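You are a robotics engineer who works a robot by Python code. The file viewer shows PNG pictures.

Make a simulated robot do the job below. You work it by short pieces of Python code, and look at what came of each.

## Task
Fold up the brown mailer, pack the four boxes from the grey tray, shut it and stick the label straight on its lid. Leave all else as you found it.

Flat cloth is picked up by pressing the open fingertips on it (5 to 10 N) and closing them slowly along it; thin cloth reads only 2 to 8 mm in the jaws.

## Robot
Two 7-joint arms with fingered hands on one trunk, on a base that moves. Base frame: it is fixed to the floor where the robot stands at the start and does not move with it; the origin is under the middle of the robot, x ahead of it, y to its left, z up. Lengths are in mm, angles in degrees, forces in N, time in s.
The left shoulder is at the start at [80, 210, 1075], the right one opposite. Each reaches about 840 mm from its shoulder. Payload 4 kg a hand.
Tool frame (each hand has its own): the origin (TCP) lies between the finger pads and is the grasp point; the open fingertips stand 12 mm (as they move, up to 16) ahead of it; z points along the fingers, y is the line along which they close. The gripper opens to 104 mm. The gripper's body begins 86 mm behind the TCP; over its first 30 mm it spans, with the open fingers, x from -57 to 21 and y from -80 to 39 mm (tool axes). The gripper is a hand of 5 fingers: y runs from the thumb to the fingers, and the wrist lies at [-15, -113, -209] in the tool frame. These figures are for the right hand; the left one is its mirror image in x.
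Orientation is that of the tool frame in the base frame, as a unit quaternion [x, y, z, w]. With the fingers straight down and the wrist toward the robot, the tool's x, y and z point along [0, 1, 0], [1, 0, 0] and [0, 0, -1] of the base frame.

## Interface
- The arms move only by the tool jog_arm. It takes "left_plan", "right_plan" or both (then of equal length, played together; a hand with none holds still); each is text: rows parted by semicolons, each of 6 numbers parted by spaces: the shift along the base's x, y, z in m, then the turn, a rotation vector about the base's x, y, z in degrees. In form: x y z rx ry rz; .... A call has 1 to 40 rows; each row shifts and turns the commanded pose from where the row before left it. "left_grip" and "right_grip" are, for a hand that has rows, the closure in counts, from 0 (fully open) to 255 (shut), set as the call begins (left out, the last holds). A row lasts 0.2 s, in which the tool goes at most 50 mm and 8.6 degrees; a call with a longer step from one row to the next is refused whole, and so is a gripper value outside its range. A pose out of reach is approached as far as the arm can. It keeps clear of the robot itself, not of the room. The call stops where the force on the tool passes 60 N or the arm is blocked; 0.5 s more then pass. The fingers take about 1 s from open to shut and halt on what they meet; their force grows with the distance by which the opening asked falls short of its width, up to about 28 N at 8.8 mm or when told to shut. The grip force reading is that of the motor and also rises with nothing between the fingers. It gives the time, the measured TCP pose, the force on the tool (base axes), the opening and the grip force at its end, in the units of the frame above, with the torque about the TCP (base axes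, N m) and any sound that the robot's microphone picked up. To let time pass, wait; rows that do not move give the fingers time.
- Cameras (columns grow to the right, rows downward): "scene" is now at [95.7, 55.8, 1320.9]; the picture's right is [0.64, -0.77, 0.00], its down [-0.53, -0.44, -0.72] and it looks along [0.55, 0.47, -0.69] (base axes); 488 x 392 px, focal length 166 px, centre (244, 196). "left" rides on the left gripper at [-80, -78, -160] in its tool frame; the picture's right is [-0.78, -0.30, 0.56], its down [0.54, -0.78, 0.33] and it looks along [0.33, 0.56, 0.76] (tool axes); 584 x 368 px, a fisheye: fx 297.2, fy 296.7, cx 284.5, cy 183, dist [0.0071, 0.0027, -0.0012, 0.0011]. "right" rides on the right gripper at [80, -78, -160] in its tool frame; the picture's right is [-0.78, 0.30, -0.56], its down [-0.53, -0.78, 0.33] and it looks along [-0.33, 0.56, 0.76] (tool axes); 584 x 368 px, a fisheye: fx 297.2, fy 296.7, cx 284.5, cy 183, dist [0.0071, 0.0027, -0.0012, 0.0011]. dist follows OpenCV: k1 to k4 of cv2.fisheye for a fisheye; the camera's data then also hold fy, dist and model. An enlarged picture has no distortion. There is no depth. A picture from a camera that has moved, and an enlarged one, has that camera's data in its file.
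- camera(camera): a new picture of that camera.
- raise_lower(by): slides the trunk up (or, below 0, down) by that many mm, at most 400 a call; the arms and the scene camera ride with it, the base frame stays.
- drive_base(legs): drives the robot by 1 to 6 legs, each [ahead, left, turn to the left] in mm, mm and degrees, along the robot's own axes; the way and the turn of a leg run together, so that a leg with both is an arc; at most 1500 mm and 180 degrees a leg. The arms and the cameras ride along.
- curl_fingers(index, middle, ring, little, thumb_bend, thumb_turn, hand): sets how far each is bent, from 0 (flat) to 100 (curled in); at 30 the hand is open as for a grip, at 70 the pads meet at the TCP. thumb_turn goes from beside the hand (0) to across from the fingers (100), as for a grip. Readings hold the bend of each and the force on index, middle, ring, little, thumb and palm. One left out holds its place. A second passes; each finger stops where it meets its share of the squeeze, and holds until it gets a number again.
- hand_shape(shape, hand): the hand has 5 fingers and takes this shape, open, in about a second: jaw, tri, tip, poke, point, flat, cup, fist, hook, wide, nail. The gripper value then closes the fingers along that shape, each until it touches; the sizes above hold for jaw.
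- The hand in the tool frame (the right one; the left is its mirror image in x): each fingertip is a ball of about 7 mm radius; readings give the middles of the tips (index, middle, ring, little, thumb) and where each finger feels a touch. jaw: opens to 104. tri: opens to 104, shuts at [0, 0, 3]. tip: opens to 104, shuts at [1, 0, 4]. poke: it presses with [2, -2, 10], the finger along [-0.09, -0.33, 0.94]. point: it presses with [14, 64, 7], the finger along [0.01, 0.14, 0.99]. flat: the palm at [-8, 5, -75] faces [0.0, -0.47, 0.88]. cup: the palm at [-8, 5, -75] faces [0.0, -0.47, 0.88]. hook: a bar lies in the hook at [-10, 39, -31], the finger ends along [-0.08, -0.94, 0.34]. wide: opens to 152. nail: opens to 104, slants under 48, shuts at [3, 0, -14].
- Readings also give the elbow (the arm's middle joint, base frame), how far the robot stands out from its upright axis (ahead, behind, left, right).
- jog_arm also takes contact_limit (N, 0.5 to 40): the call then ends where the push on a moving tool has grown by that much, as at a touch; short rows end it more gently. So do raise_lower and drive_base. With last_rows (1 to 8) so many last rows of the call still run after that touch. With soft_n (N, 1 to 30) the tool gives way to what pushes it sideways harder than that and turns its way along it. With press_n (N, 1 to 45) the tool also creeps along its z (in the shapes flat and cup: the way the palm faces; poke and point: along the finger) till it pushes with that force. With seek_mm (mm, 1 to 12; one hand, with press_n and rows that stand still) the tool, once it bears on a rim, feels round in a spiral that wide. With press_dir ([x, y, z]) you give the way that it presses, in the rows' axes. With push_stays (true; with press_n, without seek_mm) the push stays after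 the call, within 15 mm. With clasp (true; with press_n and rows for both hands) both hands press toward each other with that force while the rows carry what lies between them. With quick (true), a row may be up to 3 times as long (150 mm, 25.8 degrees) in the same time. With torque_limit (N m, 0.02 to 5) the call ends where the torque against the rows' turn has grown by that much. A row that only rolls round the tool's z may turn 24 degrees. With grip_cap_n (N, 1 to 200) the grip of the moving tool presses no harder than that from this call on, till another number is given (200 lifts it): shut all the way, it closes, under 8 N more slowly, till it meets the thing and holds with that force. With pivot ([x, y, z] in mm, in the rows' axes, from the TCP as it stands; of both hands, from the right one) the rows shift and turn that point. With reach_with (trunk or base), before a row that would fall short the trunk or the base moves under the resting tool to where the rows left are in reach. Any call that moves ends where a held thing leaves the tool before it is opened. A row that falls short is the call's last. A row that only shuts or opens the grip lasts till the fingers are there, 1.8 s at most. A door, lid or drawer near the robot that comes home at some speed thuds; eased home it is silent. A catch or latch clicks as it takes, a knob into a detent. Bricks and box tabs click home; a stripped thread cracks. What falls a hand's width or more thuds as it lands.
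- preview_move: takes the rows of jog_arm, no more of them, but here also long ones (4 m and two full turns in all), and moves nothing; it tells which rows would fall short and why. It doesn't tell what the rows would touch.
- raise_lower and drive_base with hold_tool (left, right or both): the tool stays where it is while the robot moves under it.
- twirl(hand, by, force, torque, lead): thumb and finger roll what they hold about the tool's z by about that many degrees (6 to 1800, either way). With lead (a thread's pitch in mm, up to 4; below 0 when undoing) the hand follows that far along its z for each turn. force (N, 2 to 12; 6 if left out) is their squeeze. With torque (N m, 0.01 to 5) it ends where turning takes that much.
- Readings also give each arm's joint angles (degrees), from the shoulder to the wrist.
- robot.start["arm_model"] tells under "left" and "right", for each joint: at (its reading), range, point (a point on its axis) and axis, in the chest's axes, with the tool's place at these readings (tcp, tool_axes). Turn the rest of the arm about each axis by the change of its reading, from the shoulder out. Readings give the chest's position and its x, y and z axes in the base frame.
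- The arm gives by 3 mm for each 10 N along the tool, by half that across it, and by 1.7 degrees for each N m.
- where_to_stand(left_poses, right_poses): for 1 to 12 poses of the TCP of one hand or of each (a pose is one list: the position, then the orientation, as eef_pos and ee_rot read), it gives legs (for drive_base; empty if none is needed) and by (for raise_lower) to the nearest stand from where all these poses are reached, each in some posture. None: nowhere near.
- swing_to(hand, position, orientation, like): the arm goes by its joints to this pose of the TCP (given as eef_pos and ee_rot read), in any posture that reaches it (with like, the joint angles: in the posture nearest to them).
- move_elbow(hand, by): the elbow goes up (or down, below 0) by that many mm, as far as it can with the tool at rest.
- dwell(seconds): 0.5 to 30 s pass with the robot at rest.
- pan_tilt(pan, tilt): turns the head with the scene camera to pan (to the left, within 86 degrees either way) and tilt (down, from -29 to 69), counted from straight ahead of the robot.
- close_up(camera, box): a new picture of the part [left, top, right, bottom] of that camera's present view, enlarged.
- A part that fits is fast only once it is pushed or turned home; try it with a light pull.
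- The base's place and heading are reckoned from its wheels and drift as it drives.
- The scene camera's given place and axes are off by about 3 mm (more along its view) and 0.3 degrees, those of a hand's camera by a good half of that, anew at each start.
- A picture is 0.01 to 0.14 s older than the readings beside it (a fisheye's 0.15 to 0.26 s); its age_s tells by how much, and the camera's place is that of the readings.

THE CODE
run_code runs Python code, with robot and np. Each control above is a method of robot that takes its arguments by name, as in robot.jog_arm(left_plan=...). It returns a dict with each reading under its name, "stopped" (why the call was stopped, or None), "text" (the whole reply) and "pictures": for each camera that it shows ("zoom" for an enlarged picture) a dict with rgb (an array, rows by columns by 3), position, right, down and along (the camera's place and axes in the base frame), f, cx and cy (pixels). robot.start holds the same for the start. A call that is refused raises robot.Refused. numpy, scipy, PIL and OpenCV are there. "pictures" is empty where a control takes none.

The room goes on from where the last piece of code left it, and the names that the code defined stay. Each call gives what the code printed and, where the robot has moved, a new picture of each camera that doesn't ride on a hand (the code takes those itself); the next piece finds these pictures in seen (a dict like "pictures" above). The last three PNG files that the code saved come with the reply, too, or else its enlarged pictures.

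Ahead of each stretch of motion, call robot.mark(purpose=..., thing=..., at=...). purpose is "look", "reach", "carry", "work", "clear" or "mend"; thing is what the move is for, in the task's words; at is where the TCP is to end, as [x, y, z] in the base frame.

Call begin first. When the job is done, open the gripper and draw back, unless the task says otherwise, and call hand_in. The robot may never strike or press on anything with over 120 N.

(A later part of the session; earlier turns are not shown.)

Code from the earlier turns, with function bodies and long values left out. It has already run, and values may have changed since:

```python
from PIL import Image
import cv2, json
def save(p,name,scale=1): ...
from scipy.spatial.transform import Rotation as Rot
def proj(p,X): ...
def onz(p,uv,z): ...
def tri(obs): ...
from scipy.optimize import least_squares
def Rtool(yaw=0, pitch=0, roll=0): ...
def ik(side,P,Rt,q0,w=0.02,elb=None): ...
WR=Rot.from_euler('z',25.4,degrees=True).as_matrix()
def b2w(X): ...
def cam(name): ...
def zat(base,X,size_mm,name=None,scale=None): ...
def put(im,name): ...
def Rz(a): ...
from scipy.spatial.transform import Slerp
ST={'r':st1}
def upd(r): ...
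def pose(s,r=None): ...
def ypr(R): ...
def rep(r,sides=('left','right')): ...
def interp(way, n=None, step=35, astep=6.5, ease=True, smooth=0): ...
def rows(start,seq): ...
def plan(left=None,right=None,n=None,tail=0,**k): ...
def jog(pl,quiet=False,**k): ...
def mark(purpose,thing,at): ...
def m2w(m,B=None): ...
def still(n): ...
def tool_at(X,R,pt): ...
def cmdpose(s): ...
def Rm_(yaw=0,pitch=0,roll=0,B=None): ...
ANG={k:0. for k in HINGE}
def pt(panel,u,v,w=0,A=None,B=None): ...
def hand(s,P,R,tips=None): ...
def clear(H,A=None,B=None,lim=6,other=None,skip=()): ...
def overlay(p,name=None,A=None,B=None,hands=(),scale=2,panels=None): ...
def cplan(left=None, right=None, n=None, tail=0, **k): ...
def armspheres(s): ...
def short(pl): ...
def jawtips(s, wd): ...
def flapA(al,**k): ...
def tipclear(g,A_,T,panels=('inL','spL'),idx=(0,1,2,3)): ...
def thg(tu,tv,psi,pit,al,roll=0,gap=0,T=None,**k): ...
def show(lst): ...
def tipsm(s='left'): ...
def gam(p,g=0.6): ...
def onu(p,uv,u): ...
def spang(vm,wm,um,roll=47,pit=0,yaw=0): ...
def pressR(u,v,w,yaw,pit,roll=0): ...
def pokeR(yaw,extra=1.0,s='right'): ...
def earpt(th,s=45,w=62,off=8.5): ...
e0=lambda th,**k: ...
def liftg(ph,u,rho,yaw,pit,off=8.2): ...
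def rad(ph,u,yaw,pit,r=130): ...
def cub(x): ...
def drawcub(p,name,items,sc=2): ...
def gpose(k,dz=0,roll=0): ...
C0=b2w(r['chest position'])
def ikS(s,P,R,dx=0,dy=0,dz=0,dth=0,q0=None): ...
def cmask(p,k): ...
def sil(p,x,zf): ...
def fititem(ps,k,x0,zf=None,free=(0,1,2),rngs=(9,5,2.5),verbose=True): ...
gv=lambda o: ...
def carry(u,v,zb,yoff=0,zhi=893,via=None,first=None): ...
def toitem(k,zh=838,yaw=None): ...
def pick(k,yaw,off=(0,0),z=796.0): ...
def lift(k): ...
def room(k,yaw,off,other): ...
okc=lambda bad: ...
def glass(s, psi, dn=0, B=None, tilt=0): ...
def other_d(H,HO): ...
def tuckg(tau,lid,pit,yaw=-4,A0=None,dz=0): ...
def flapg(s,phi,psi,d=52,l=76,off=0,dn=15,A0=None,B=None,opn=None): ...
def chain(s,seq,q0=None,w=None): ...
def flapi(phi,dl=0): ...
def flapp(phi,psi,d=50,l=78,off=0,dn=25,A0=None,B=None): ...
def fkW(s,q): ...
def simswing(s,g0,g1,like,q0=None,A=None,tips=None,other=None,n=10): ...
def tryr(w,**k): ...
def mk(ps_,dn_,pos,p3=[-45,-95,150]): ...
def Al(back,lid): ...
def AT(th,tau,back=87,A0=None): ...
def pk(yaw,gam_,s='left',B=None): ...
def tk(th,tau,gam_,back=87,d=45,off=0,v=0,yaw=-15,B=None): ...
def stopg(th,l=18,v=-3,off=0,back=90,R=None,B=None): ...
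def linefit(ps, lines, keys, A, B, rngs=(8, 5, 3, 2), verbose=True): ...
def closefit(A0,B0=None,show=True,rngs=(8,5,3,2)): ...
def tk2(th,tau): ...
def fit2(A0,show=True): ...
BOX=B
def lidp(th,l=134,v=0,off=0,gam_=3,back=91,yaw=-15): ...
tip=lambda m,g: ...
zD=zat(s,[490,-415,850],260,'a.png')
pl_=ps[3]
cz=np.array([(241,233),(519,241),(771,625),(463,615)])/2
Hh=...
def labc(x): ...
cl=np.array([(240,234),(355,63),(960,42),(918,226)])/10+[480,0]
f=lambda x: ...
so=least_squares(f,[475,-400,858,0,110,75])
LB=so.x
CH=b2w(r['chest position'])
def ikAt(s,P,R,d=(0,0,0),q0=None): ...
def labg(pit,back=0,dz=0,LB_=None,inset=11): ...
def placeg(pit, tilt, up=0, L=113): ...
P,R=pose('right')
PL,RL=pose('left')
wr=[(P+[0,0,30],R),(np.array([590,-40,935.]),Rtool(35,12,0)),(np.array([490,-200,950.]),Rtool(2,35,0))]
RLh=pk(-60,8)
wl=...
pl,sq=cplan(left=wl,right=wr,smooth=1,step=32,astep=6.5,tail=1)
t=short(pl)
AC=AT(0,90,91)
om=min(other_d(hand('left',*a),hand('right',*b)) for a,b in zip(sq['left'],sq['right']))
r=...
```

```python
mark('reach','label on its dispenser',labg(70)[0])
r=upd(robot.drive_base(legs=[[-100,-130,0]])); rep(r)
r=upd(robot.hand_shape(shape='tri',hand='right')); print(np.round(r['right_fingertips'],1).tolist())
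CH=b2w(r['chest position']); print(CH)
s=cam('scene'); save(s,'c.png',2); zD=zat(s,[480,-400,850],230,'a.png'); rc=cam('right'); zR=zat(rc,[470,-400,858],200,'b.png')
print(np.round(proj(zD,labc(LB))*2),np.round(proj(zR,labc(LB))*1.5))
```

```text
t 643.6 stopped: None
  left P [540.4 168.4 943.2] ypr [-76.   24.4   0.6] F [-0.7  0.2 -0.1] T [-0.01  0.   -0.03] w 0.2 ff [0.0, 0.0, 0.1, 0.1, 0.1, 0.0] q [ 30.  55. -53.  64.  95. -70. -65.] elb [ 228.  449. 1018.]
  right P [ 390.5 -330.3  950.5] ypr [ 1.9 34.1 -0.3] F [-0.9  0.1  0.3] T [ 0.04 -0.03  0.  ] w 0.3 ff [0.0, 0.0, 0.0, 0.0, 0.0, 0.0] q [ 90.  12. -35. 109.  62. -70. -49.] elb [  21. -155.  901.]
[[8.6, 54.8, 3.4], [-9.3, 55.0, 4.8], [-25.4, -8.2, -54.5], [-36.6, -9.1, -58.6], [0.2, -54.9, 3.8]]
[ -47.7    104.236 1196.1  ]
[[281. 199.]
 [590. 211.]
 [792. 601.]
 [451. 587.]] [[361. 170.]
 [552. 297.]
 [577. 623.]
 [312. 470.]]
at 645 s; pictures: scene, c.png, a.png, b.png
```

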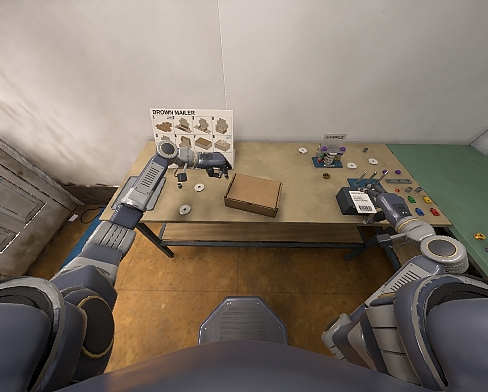

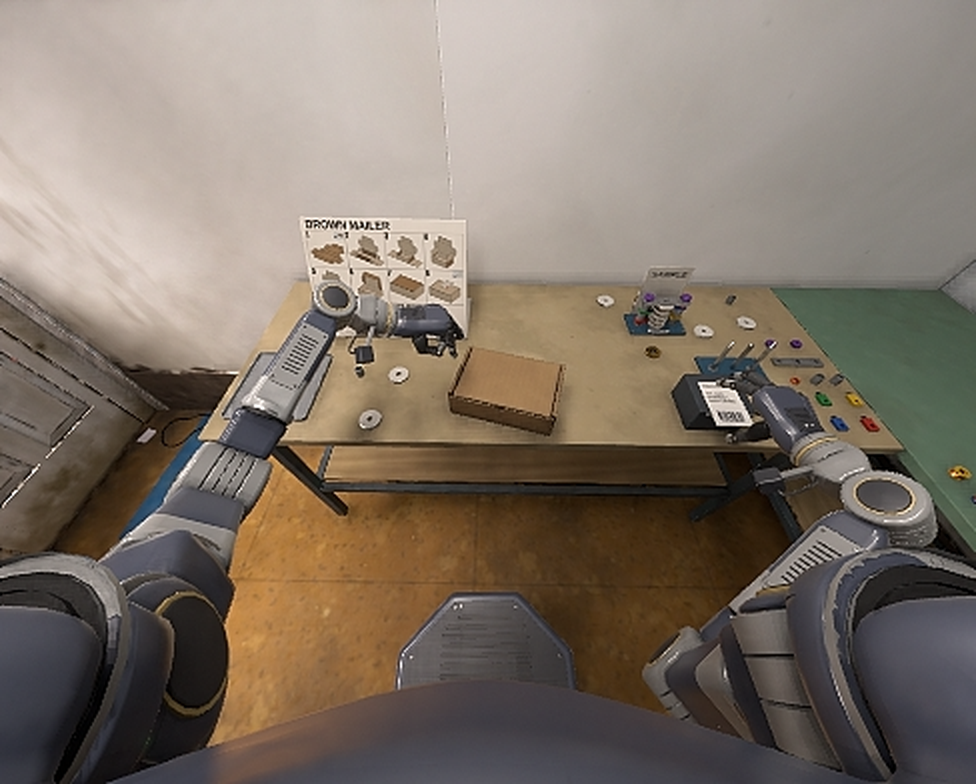

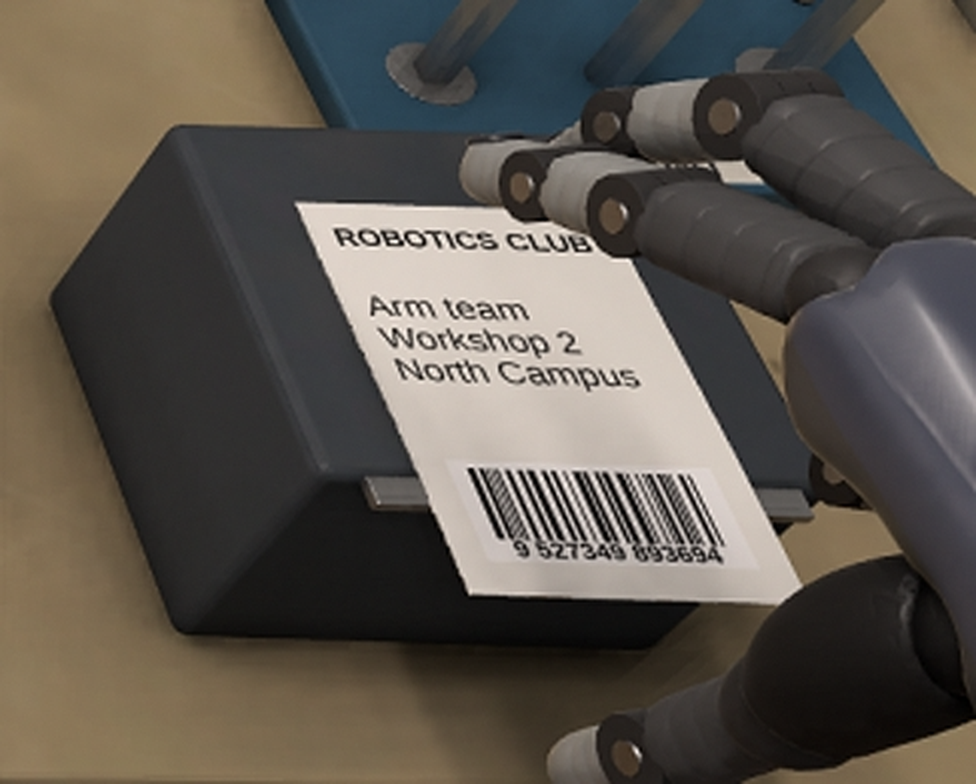

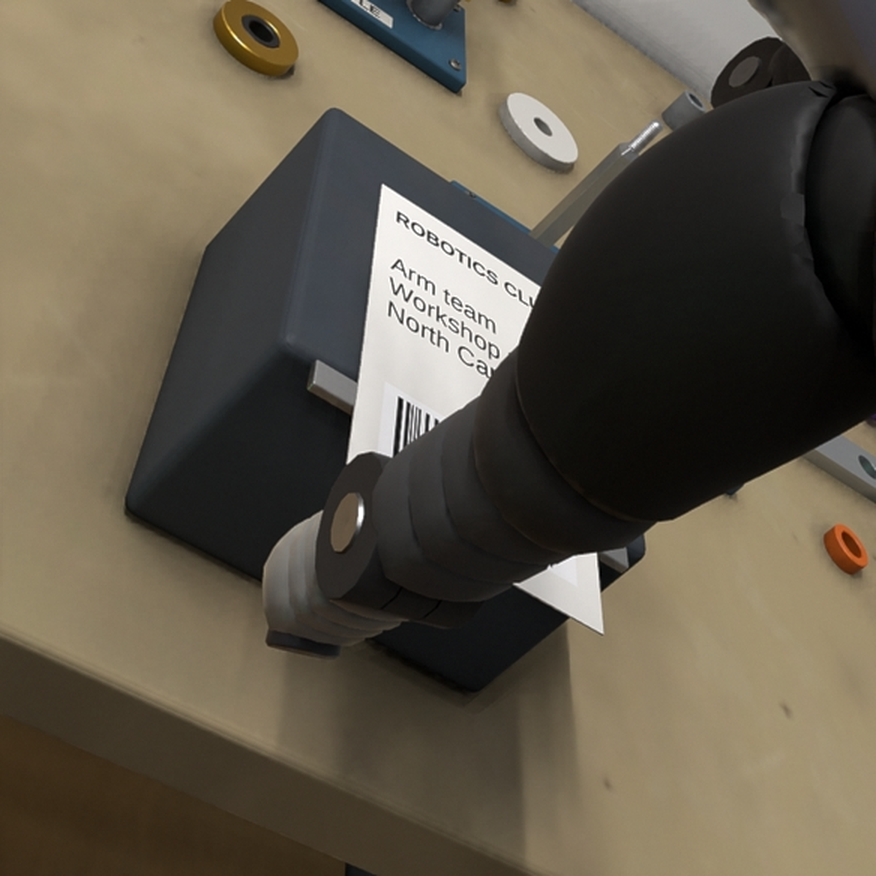

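```python
def labR(x): return Rot.from_euler('zyx',[x[3],x[6],x[7]],degrees=True).as_matrix() if False else Rz(x[3])@Rot.from_euler('y',x[6],degrees=True).as_matrix()@Rot.from_euler('x',x[7],degrees=True).as_matrix()
def labc(x):
    x=np.r_[x,0,0][:8]; c=np.array([[x[4]/2,x[5]/2,0],[x[4]/2,-x[5]/2,0],[-x[4]/2,-x[5]/2,0],[-x[4]/2,x[5]/2,0]]); return c@labR(x).T+x[:3]
def occl(p,X,marg=3):
    o=p['position']; d=X-o; L=np.linalg.norm(d); d=d/L
    for N,C,Rr in [hand(s,*pose(s)) for s in('left','right')]:
        t=(C-o)@d; m=(t>45)&(t<L+5)&(np.linalg.norm(C-o-t[:,None]*d,axis=1)<Rr+marg)
        if m.any(): return True
    return False
def fitlab(ps,x0,free=(0,1,2,3),rngs=(10,6,3,2)):
    x=np.r_[x0,0,0][:8].astype(float); free=list(free)
    ims=[cv2.GaussianBlur(p['rgb'].astype(np.float32).min(2),(0,0),0.8) for p in ps]
    for rg in rngs:
        V=labc(x); O=[]
        for p,im in zip(ps,ims):
            h,w=im.shape; cen=proj(p,V).mean(0)
            for a in range(4):
                b=(a+1)%4
                for t in np.linspace(.06,.94,14):
                    X=V[a]*(1-t)+V[b]*t; u=proj(p,X)
                    if not(5<u[0]<w-5 and 5<u[1]<h-5) or occl(p,X): continue
                    d=proj(p,X+(V[b]-V[a])*0.01)-u; nv=np.array([d[1],-d[0]])/np.linalg.norm(d); nv*=np.sign(nv@(u-cen)); sc=p['f']/np.linalg.norm(X-p['position'])
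                    ts=np.linspace(-1,1,81)*(rg*sc+1); G=(u+ts[:,None]*nv-.5).astype(np.float32); e=(.8*nv).astype(np.float32)
                    gi=cv2.remap(im,G[None,:,0]-e[0],G[None,:,1]-e[1],cv2.INTER_LINEAR)[0]; go=cv2.remap(im,G[None,:,0]+e[0],G[None,:,1]+e[1],cv2.INTER_LINEAR)[0]
                    g=gi-go; c=np.where(g>max(18,0.45*g.max()))[0]
                    if not len(c): continue
                    j=c.max(); lo=max(0,j-int(80*3/(2*(rg*sc+1)))); j=lo+g[lo:j+1].argmax()
                    if 0<j<80: O.append((p,a,b,t,u+ts[j]*nv,nv,sc))
        def f(y):
            xx=x.copy(); xx[free]=y; V=labc(xx)
            return np.array([(proj(p,V[a]*(1-t)+V[b]*t)-u)@nv/sc for p,a,b,t,u,nv,sc in O]+list((y-x[free])/30))
        so=least_squares(f,x[free],loss='cauchy',f_scale=max(0.4,rg/6)); x[free]=so.x
    print('label',np.round(x,1),'n',len(O),'med %.2f'%np.median(np.abs(so.fun))); return x
def drawlab(p,x,name,sc=2):
    im=np.ascontiguousarray(np.array(Image.fromarray(p['rgb']).resize((int(p['rgb'].shape[1]*sc),int(p['rgb'].shape[0]*sc)),Image.LANCZOS))); V=labc(x)
    a=np.vstack([np.linspace(V[i],V[(i+1)%4],6) for i in range(4)]); cv2.polylines(im,[np.round((proj(p,a)*sc-.5)*16).astype(np.int32)],True,(255,0,0),1,cv2.LINE_AA,4); put(im,name)
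x0=LB.copy(); x0[1]-=4
x=fitlab([zD,zR],x0,free=(0,1,2,3,4,5)); LB=x
drawlab(zD,x,'a.png'); drawlab(zR,x,'b.png',1.5)
print(tri([(zD,np.array([377,511])/2),(zR,np.array([309,391])/1.5)]),tri([(zD,np.array([366,478])/2),(zR,np.array([317,361])/1.5)]))
print(np.round(labc(LB),1))
```

```text
label [ 473.1 -403.8  860.4   -2.4  112.9   74.8    0.     0. ] n 60 med 0.07
(array([ 447.192, -360.752,  852.146]), array([1.776, 1.776])) (array([ 455.206, -360.701,  853.941]), array([1.922, 1.922]))
[[ 531.1 -368.8  860.4]
 [ 527.9 -443.5  860.4]
 [ 415.1 -438.7  860.4]
 [ 418.3 -364.   860.4]]
at 645 s; pictures: a.png, b.png
```

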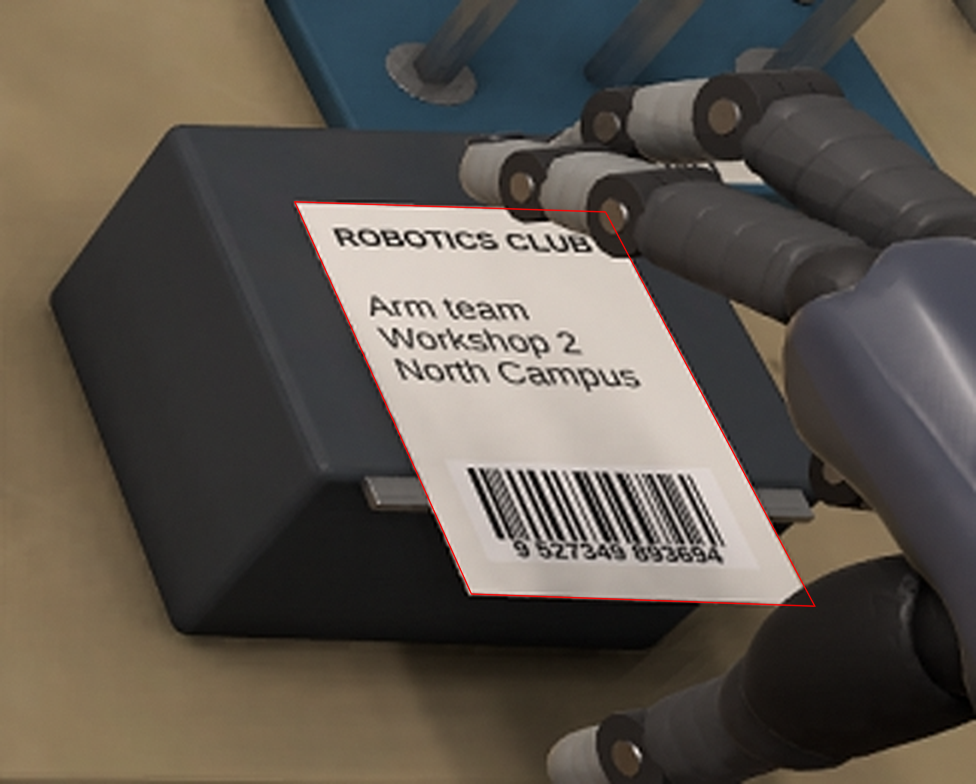

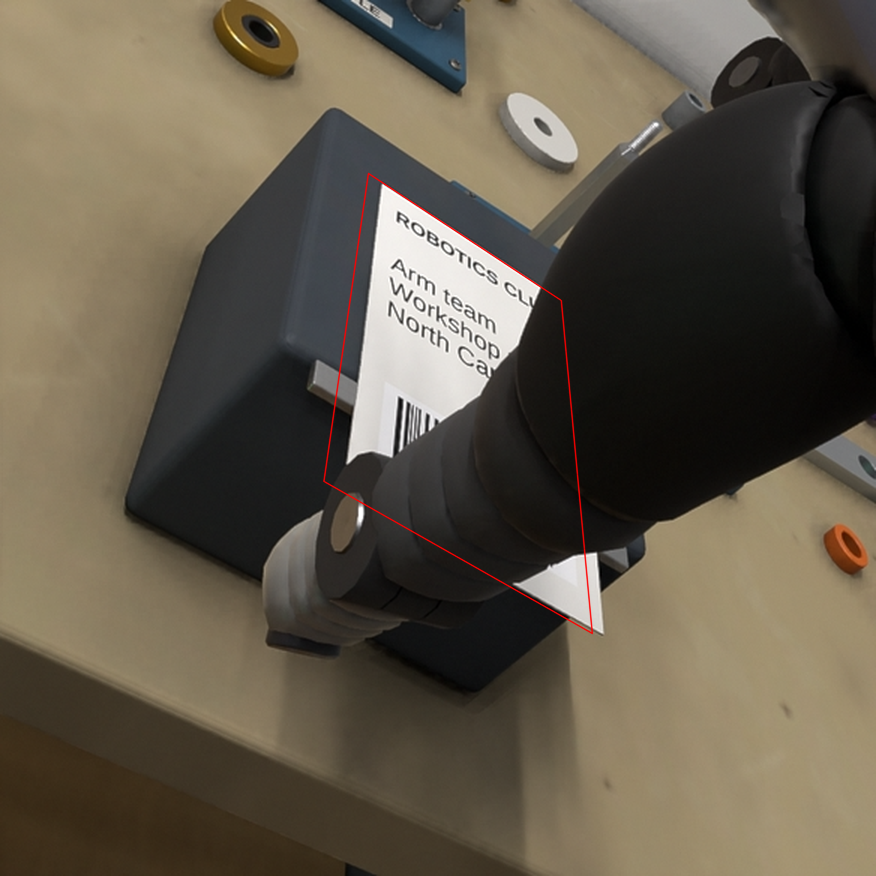

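```python
LB[2]=858; LB[1]-=3; PIT=72
gpre=labg(PIT,back=40,LB_=LB)
wr=[(np.array([372,-380,895.]),Rtool(-1,56,0)),(gpre[0]+[-8,0,4],Rtool(LB[3],70,0)),gpre]
pl,sq=cplan(right=wr,smooth=1,step=28,astep=6,tail=1); t=short(pl); print(len(sq['right']),t)
T=np.array(ST['r']['right_fingertips']); T[:2,1]=25; T[4,1]=-25
AC=AT(0,90,91); print([c for c in [clear(hand('right',*b,tips=T),AC,lim=15) for b in sq['right']] if c])
if 'every' in t:
    r=jog(pl,right_grip=gv(36))
    s=cam('scene'); zD=zat(s,[470,-400,855],200,'a.png'); rc=cam('right'); zR=zat(rc,[450,-405,858],170,'b.png'); save(rc,'c.png',2)
```

```text
11 every row is in reach
[]
t 649.7 stopped: None
  right P [ 385.2 -402.5  857.3] ypr [-1.7 72.4  0.6] F [-0.1  0.5 -0.3] T [ 0.01 -0.02  0.01] w 34.9 ff [0.0, 0.0, 0.1, 0.1, 0.0, 0.0] q [  82.   12.  -18.   58.  122.  -74. -118.] elb [  28. -147.  899.]
   right joints allow a turn about the tool's z of : [70.0, -80.0]
at 650 s; pictures: scene, a.png, b.png, c.png
```

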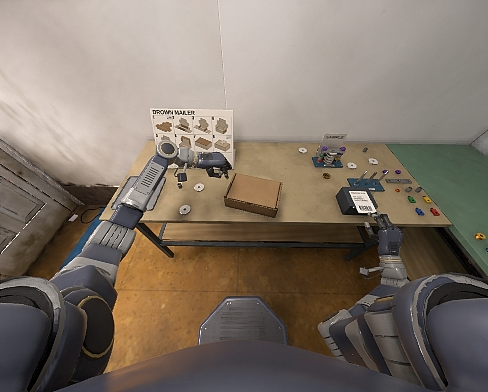

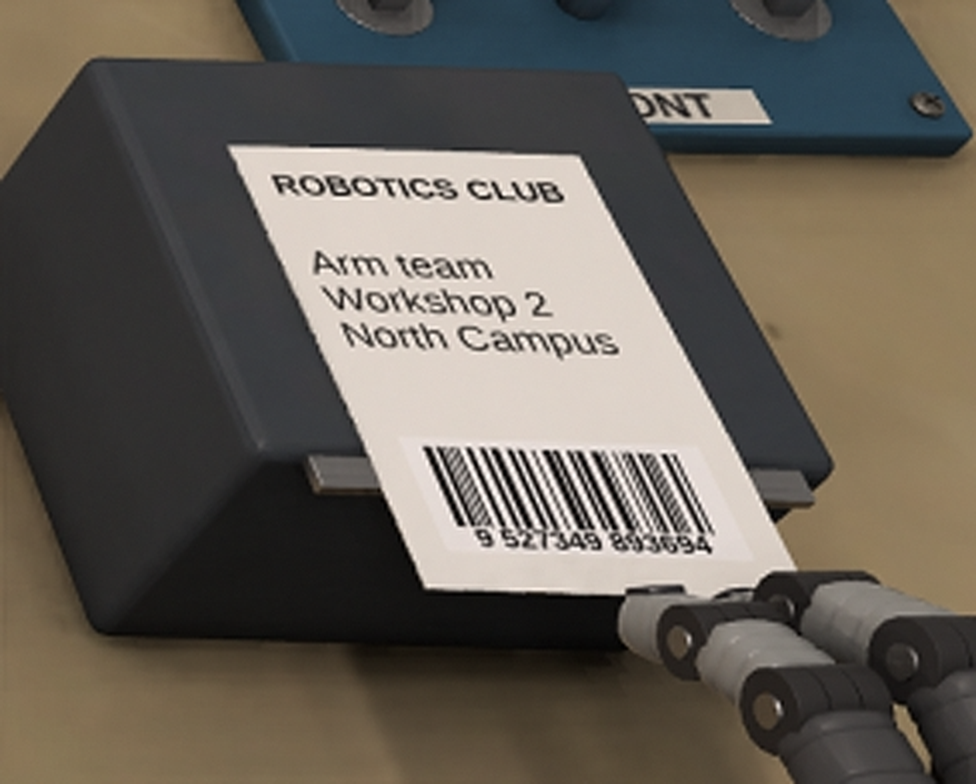

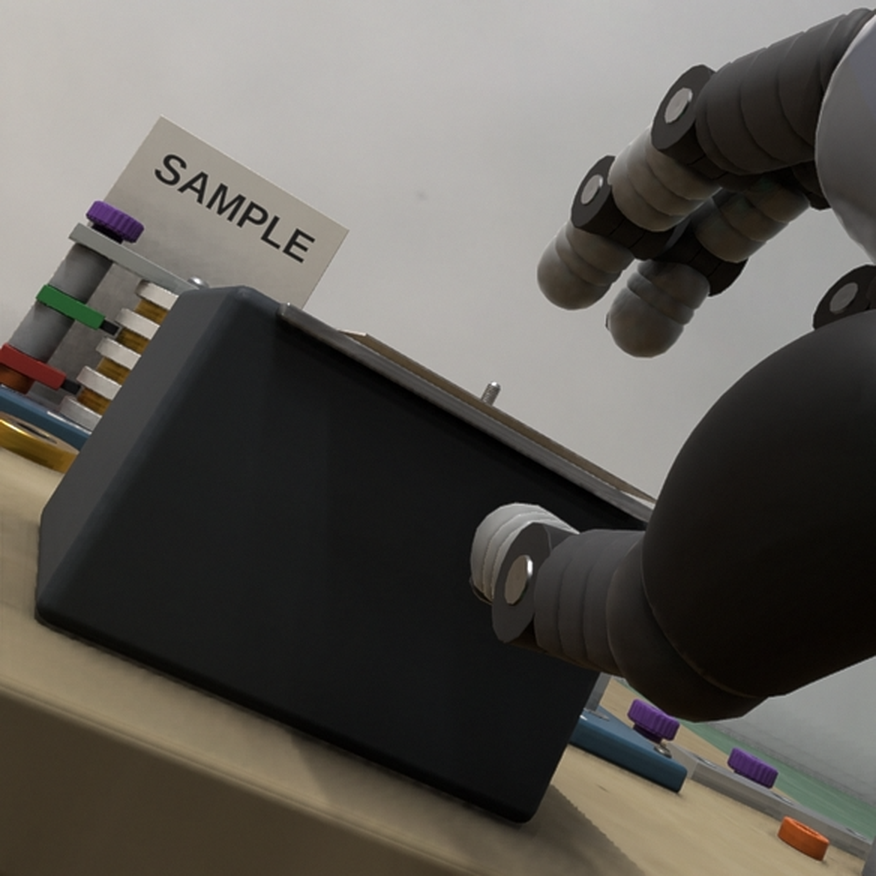

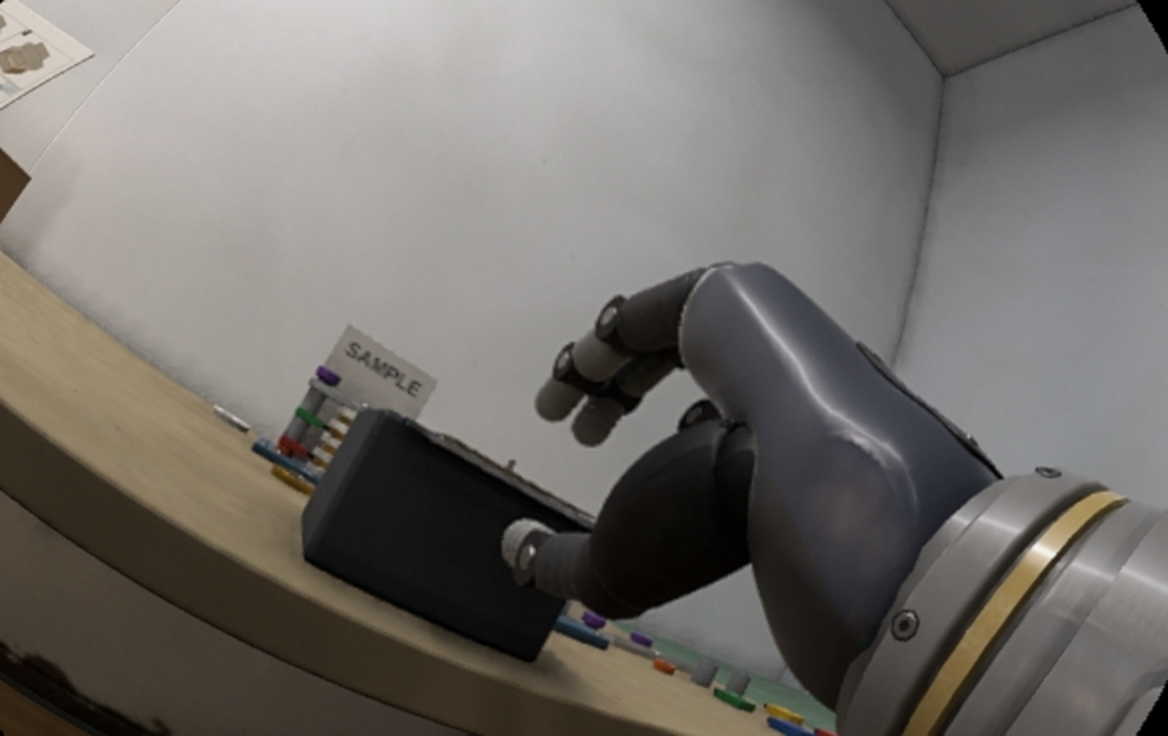

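```python
Xc,res=tri([(zD,np.array([424,589])/2),(zR,np.array([366,334])/1.5)]); print('corner',np.round(Xc,1),res)
print('bar',tri([(zD,np.array([317,490])/2),(zR,np.array([288,303])/1.5)]))
print(zR['position'],[np.round(onz(zD,np.array(u)/2,Xc[2]),1) for u in ((227,145),(581,156),(424,589),(806,600))])
# how the scene camera sees the index tip against the readings
P,R=pose('right'); T=np.array(ST['r']['right_fingertips']); print(np.round(P+T@R.T,1)); print(np.round(proj(zD,P+T[:2]@R.T)*2),np.round(proj(zR,P+T[[0,1,4]]@R.T)*1.5))
```

```text
corner [ 421.7 -369.1  854.9] [1.262 1.262]
bar (array([ 445.427, -358.001,  854.814]), array([1.618, 1.618]))
[ 212.18  -313.635  833.797] [array([ 535.5, -373. ,  854.9]), array([ 532.4, -449. ,  854.9]), array([ 421.6, -367.5,  854.9]), array([ 419. , -442. ,  854.9])]
[[ 396.9 -395.   880.4]
 [ 395.8 -411.3  879.6]
 [ 330.  -425.9  866.5]
 [ 322.7 -436.6  867.8]
 [ 379.9 -402.1  831.8]]
[[701. 628.]
 [787. 636.]] [[588. 285.]
 [657. 333.]
 [534. 575.]]
at 650 s; pictures: none, as the robot has not moved
```

```python
LB=np.array([477.3,-408.3,855,-2.2,114,75.5,0,0]); g=labg(PIT,LB_=LB,inset=12)
P,R=pose('right'); Pc,Rc=cmdpose('right'); print(np.round(g[0],1),np.round(Pc-P,1),np.round(ypr(Rc),1))
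pl,sq=plan(right=[g],n=5,tail=1)
r=jog(pl)
rc=cam('right'); zat(rc,[440,-405,855],110,'b.png')
ok=not r['stopped'] and np.linalg.norm(r['right_contact_force'])<3
if ok:
    r=jog({'right_plan':still(3)},right_grip=255,grip_cap_n=12); print(np.round(r['right_fingertips'],1).tolist())
s=cam('scene'); zD=zat(s,[470,-400,855],200,'a.png'); rc=cam('right'); zR=zat(rc,[450,-405,858],150,'c.png')
```

```text
[ 429.  -406.4  856.1] [-0.6 -1.   0.4] [-1.8 72.4  0.8]
t 650.9 stopped: None
  right P [ 427.4 -406.8  856.1] ypr [-2.1 72.4  0.1] F [ 0.7  0.2 -0.1] T [ 0.05 -0.04 -0.03] w 34.9 ff [0.0, 0.1, 0.0, 0.0, 0.0, 0.0] q [  74.   16.  -18.   53.  127.  -69. -123.] elb [  41. -168.  901.]
   right joints allow a turn about the tool's z of : [70.0, -80.0]
t 653.0 stopped: None
  right P [ 427.  -407.1  856.6] ypr [-2.3 72.4  0.1] F [0.6 0.3 3.4] T [ 0.01 -0.05  0.02] w 0.0 ff [7.8, 4.4, 0.0, 0.0, 8.5, 0.0] q [  74.   16.  -18.   53.  128.  -69. -123.] elb [  42. -170.  903.]
   left_mean force : [-0.05, 0.02, 0.01]
   right_mean force : [-0.09, 0.04, 0.51]
   right_touch : [[9.0, -0.2, 5.6], [-8.8, -0.3, 5.1], None, None, [0.0, -2.5, 0.9]]
   right joints allow a turn about the tool's z of : [70.0, -80.0]
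[[9.6, 3.4, 4.9], [-8.5, 4.9, 4.1], [-25.3, -6.7, -58.9], [-35.9, -7.6, -66.5], [0.0, -7.5, 3.4]]
at 653 s; pictures: scene, b.png, a.png, c.png
```

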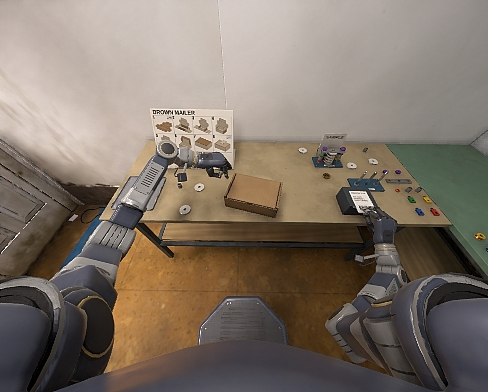

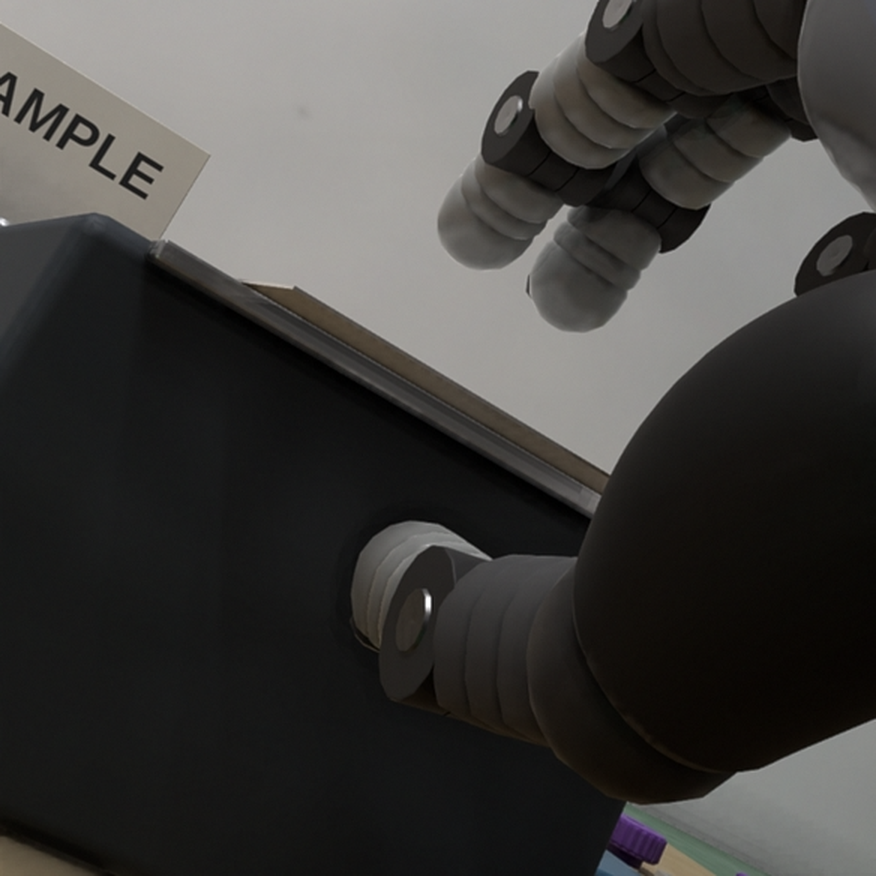

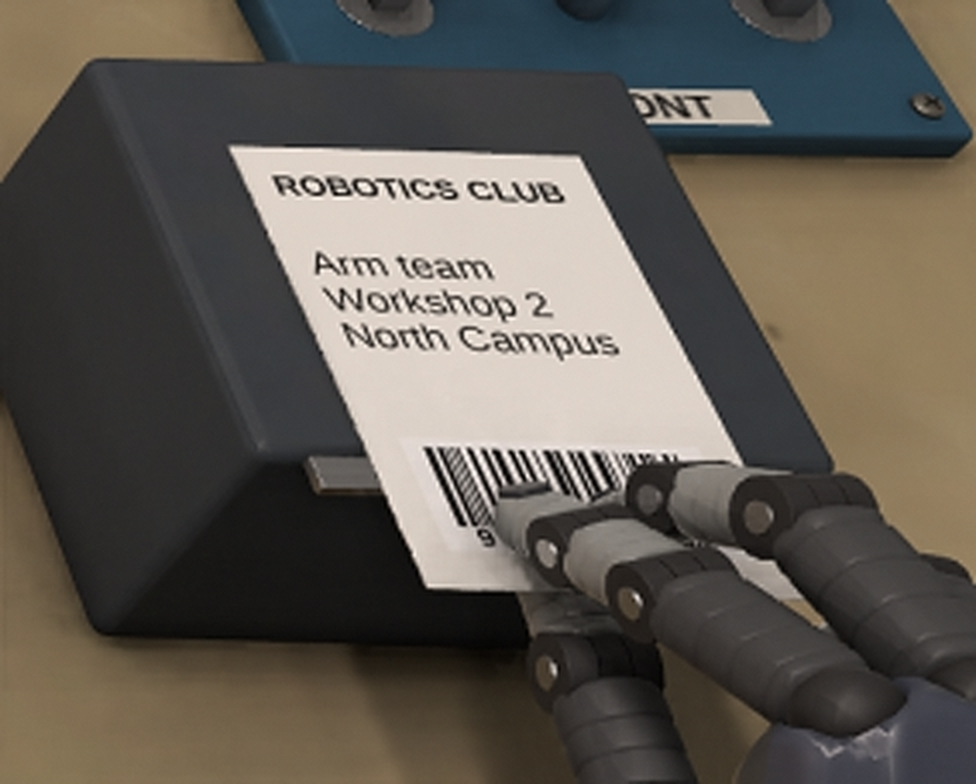

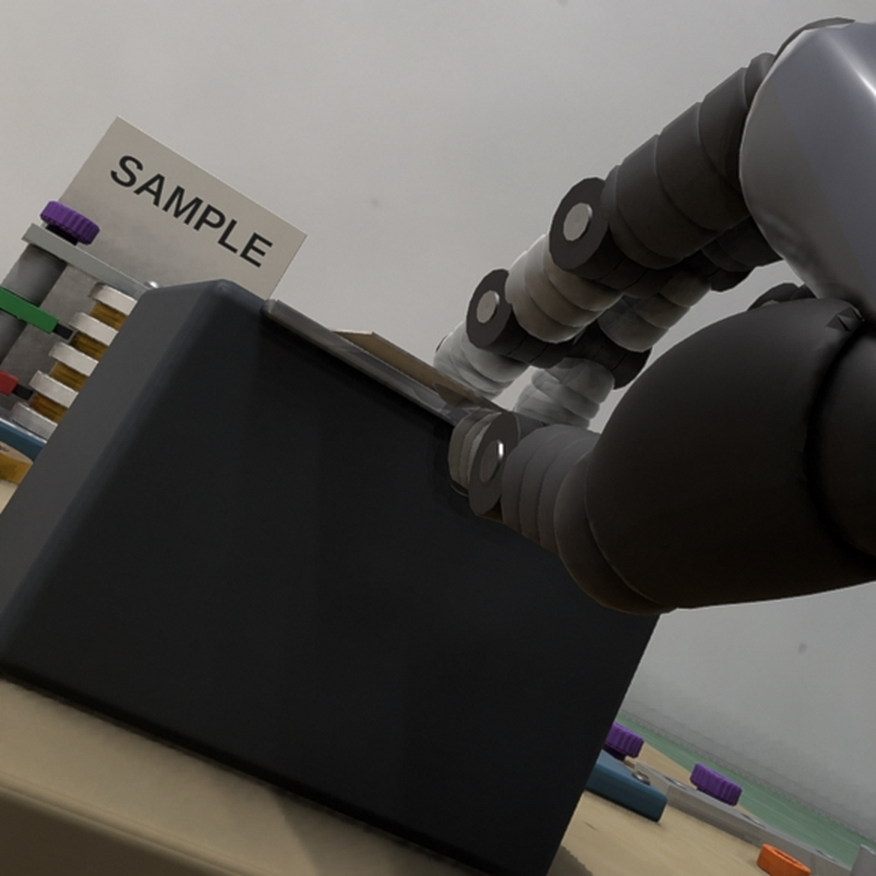

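```python
Pc,Rc=cmdpose('right'); mark('carry','label',placeg(55,15)[0])
pl,sq=cplan(right=[(Pc+[-2,0,14],Rc),(Pc+[-8,3,50],Rc)],n=7,smooth=1,tail=1)
r=jog(pl); print(np.round(r['right_fingertips'],1).tolist())
s=cam('scene'); zD=zat(s,[470,-400,880],220,'a.png'); rc=cam('right'); zR=zat(rc,pose('right')[0]+[35,0,-5],190,'c.png'); zL=zat(cam('left'),[470,-400,880],240,'b.png')
```

```text
t 654.8 stopped: None
  right P [ 419.5 -404.6  907. ] ypr [-2.2 72.3  0.2] F [ 0.2 -0.2  0.3] T [ 0.03 -0.01  0.  ] w 0.0 ff [5.4, 4.8, 0.0, 0.1, 10.3, 0.0] q [  77.   12.  -17.   67.  121.  -65. -113.] elb [  34. -148.  901.]
   right_touch : [[8.4, 0.2, 3.3], [-8.1, -0.7, 2.7], None, None, [-0.3, -0.5, 2.3]]
   right joints allow a turn about the tool's z of : [60.0, -100.0]
[[8.7, 4.2, 3.8], [-8.3, 4.5, 4.2], [-25.3, -5.1, -65.8], [-36.9, -5.9, -70.0], [-0.3, -5.7, 2.3]]
at 655 s; pictures: scene, a.png, c.png, b.png
```

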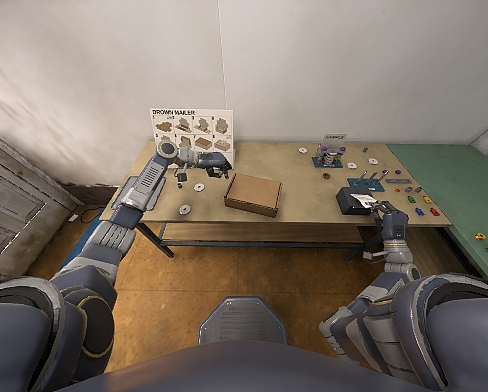

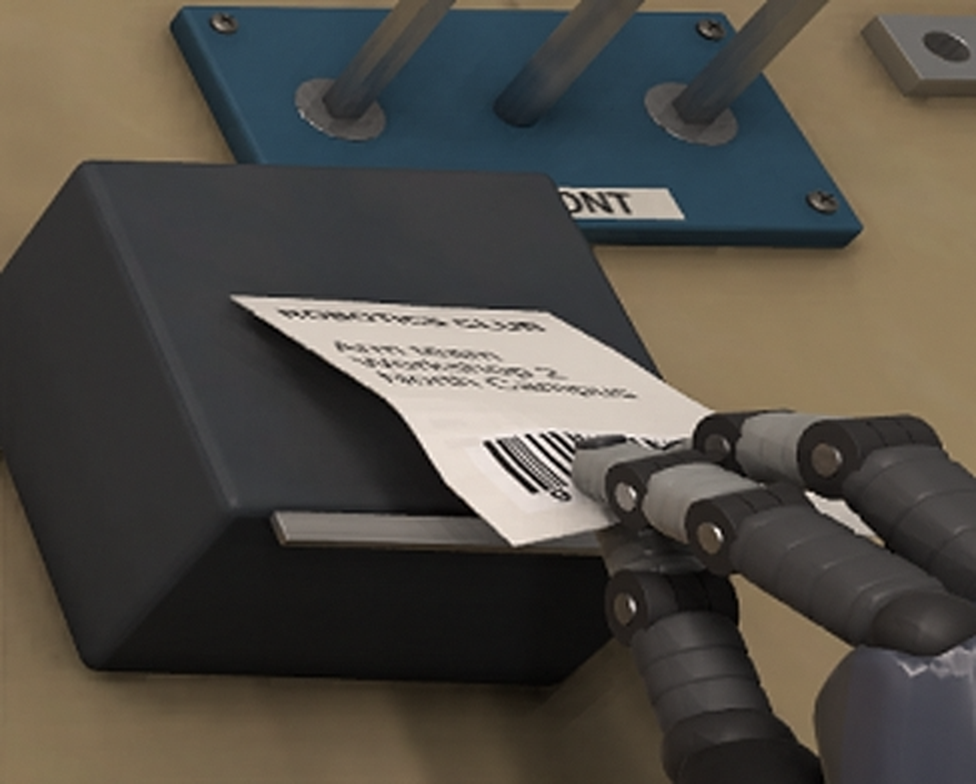

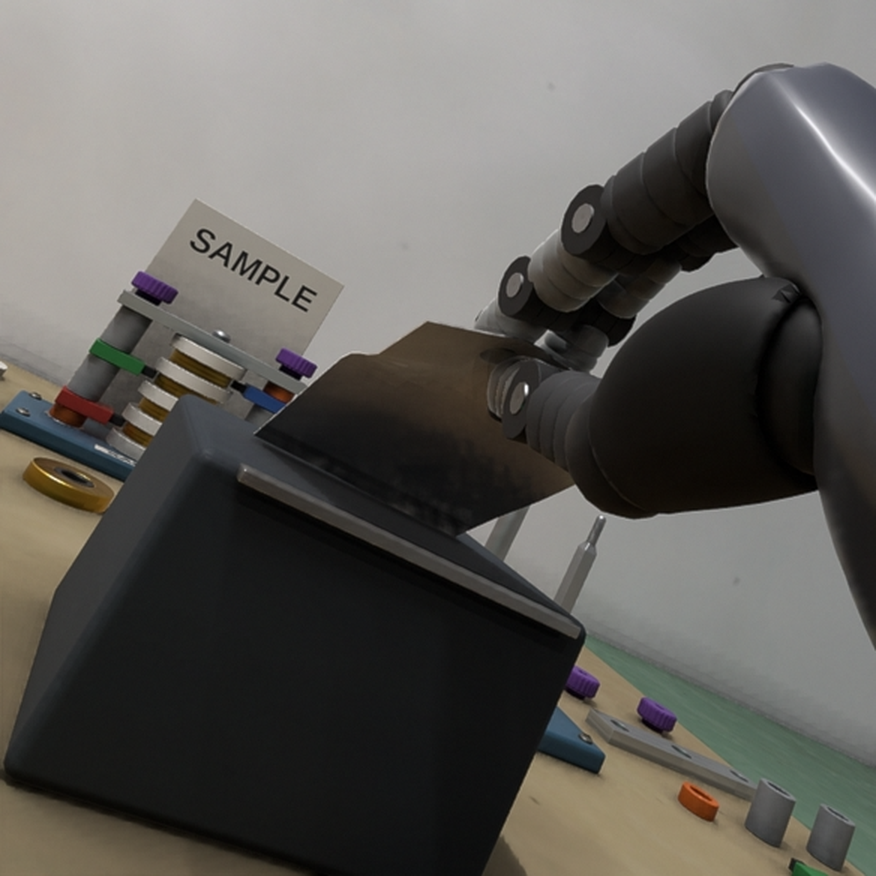

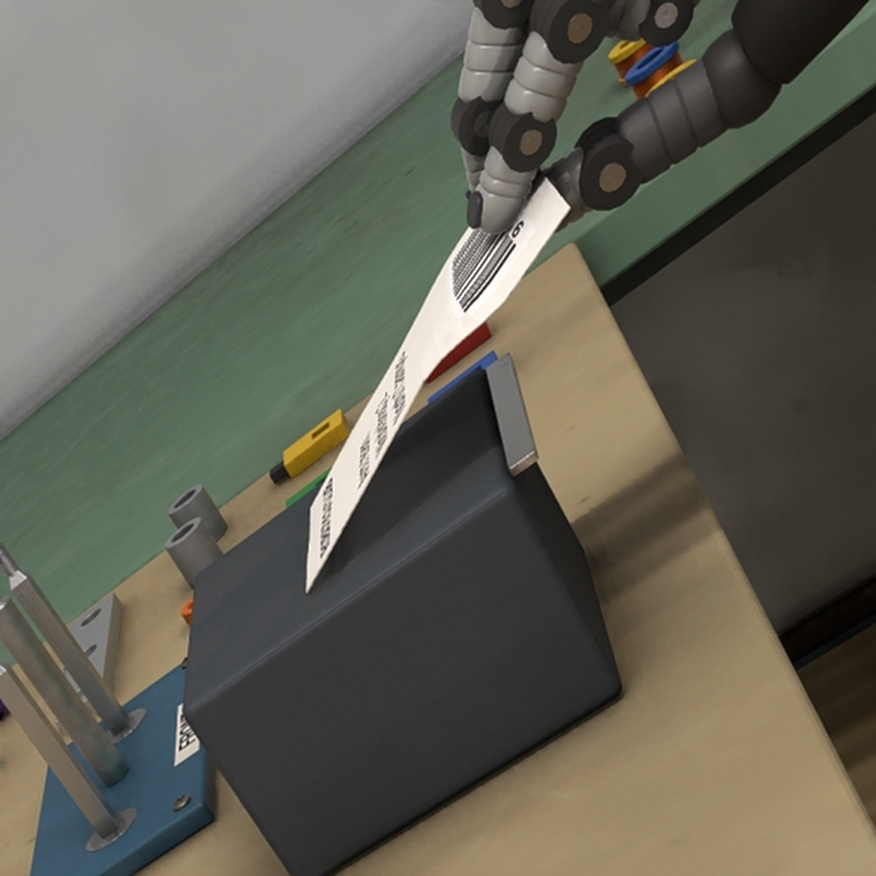

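```python
def lidfit(B0,show=True,extra=()):
    s=cam('scene'); ps=[zat(s,m2w([0,0,60]),330),zat(cam('left'),m2w([0,0,60]),330)]
    L=[('lid',(151,-105,-1),(151,105,-1),[0,1]),('tuck',(299.5,-100,-1),(299.5,100,-1),[0,1]),
       ('front',(-76,-112,-1),(-76,112,-1),[0]),('outR',(-75,-193,-1),(75,-193,-1),[0,1]),('lid',(155,107,-1),(295,107,-1),[0]),('lid',(155,-107,-1),(295,-107,-1),[0]),('outL',(-75,118,-1),(75,118,-1),[1])]
    A,B=linefit(ps,L,['x','y','yaw','back','lid'],AT(0,88,90),B0,rngs=(8,5,3,2))
    if show:
        overlay(ps[0],'a.png',A,B,panels=('lid','front','outR','outL')); overlay(ps[1],'b.png',A,B,panels=('lid','front','outR','outL'),scale=1.5)
    print('lid corners',np.round([pt('lid',a,b,-1,A,B) for a,b in ((150.5,107),(150.5,-107),(299.5,-107),(299.5,107))],1).tolist())
    return ps,A,B
B0={'c':BOX['c']+[1,-4,0],'yaw':BOX['yaw']}
ps,A,B=lidfit(B0)
```

```text
linefit c [544.7  51.4 782. ] yaw -15.9 {'back': np.float64(90.1), 'lid': np.float64(91.7)} theta -1.8 n 236 med 0.19
lid corners [[646.9, 133.7, 856.7], [588.4, -72.2, 856.7], [445.2, -31.5, 851.9], [503.6, 174.3, 851.9]]
at 655 s; pictures: a.png, b.png
```

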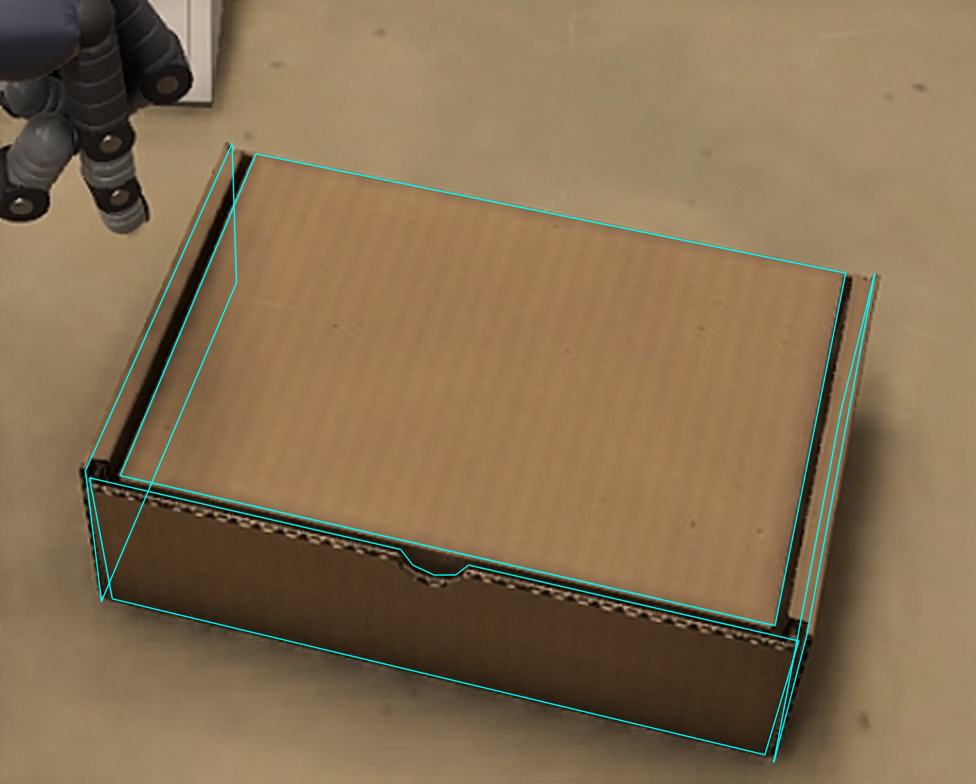

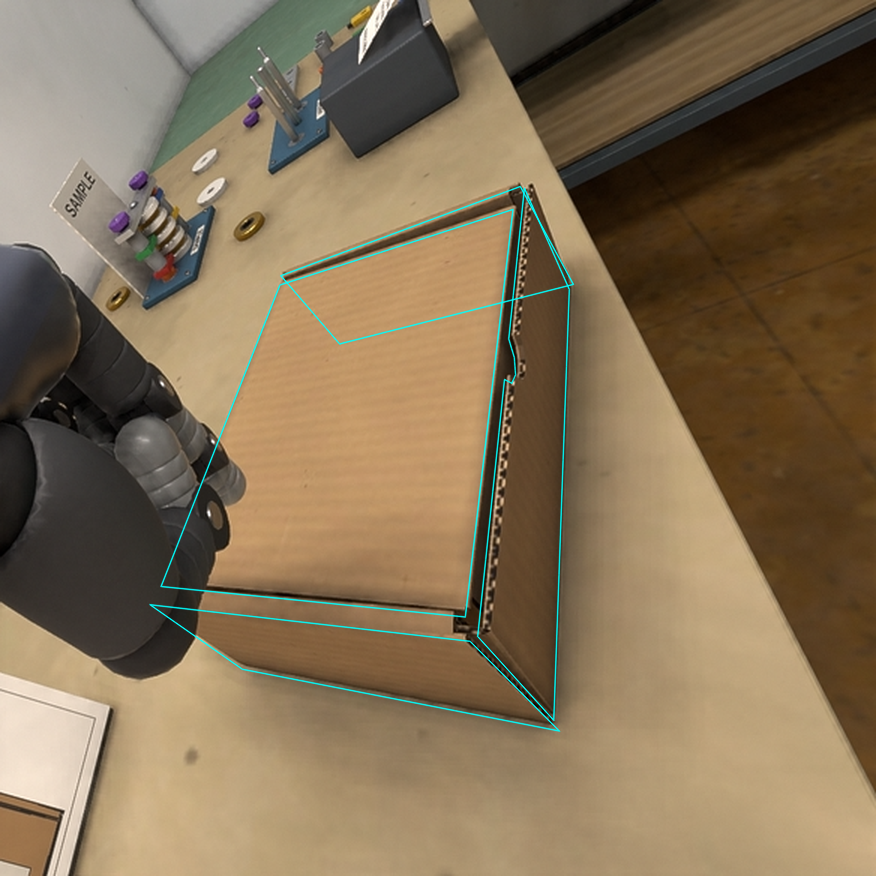

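```python
BOX=B; ANG.update(A); Mz=Rz(BOX['yaw']); AC=dict(ANG)
Pc,Rc=cmdpose('right')
gh=(m2w([-48,-20,165]),Rm_(0,72,0))
wr=[(Pc+[0,8,35],Rc),(np.array([440,-300,962.]),Rtool(-6,72,0)),(np.array([480,-80,960.]),Rtool(-13,72,0)),gh]
pl,sq=cplan(right=wr,smooth=1,step=34,astep=6,tail=1); print(len(sq['right']),robot.preview_move(**pl)['text'].split('\n')[0])
HA=hand('left',*pose('left')); HLA=tuple(np.concatenate([a,b]) for a,b in zip(HA,armspheres('left')))
print([round(other_d(hand('right',*b),HLA)) for b in sq['right']])
for pit in (60,50):
    w2=[(gh[0]+[0,0,-30],Rm_(0,(72+pit)/2,0)),(gh[0]+[0,0,-68],Rm_(0,pit,0))]
    print(pit,short({'right_plan':pl['right_plan']+'; '+rows(gh,interp([gh]+w2,n=6))}),clear(hand('right',*w2[-1]),AC,lim=15))
```

```text
20 right hand would fall short: row 18 (row 18: joint 3, 7 at its end (1 is at the shoulder); short by 8.0 mm and 1.0 degrees; another posture of the arm reaches the last pose; with reach_with the robot looks for a place from which the rows are in reach)
[530, 526, 519, 496, 460, 423, 391, 360, 329, 300, 272, 245, 222, 196, 164, 136, 116, 104, 100, 100]
60 right hand would fall short: row 18 (row 18: joint 3, 7 at its end (1 is at the shoulder); short by 8.0 mm and 1.0 degrees; another posture of the arm front:thumb 5; lid:thumb 9; tuck:thumb 9;
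50 right hand would fall short: row 18 (row 18: joint 3, 7 at its end (1 is at the shoulder); short by 8.0 mm and 1.0 degrees; another posture of the arm front:thumb 10; lid:thumb_tip 13; tuck:thumb 14;
at 655 s; pictures: scene
```

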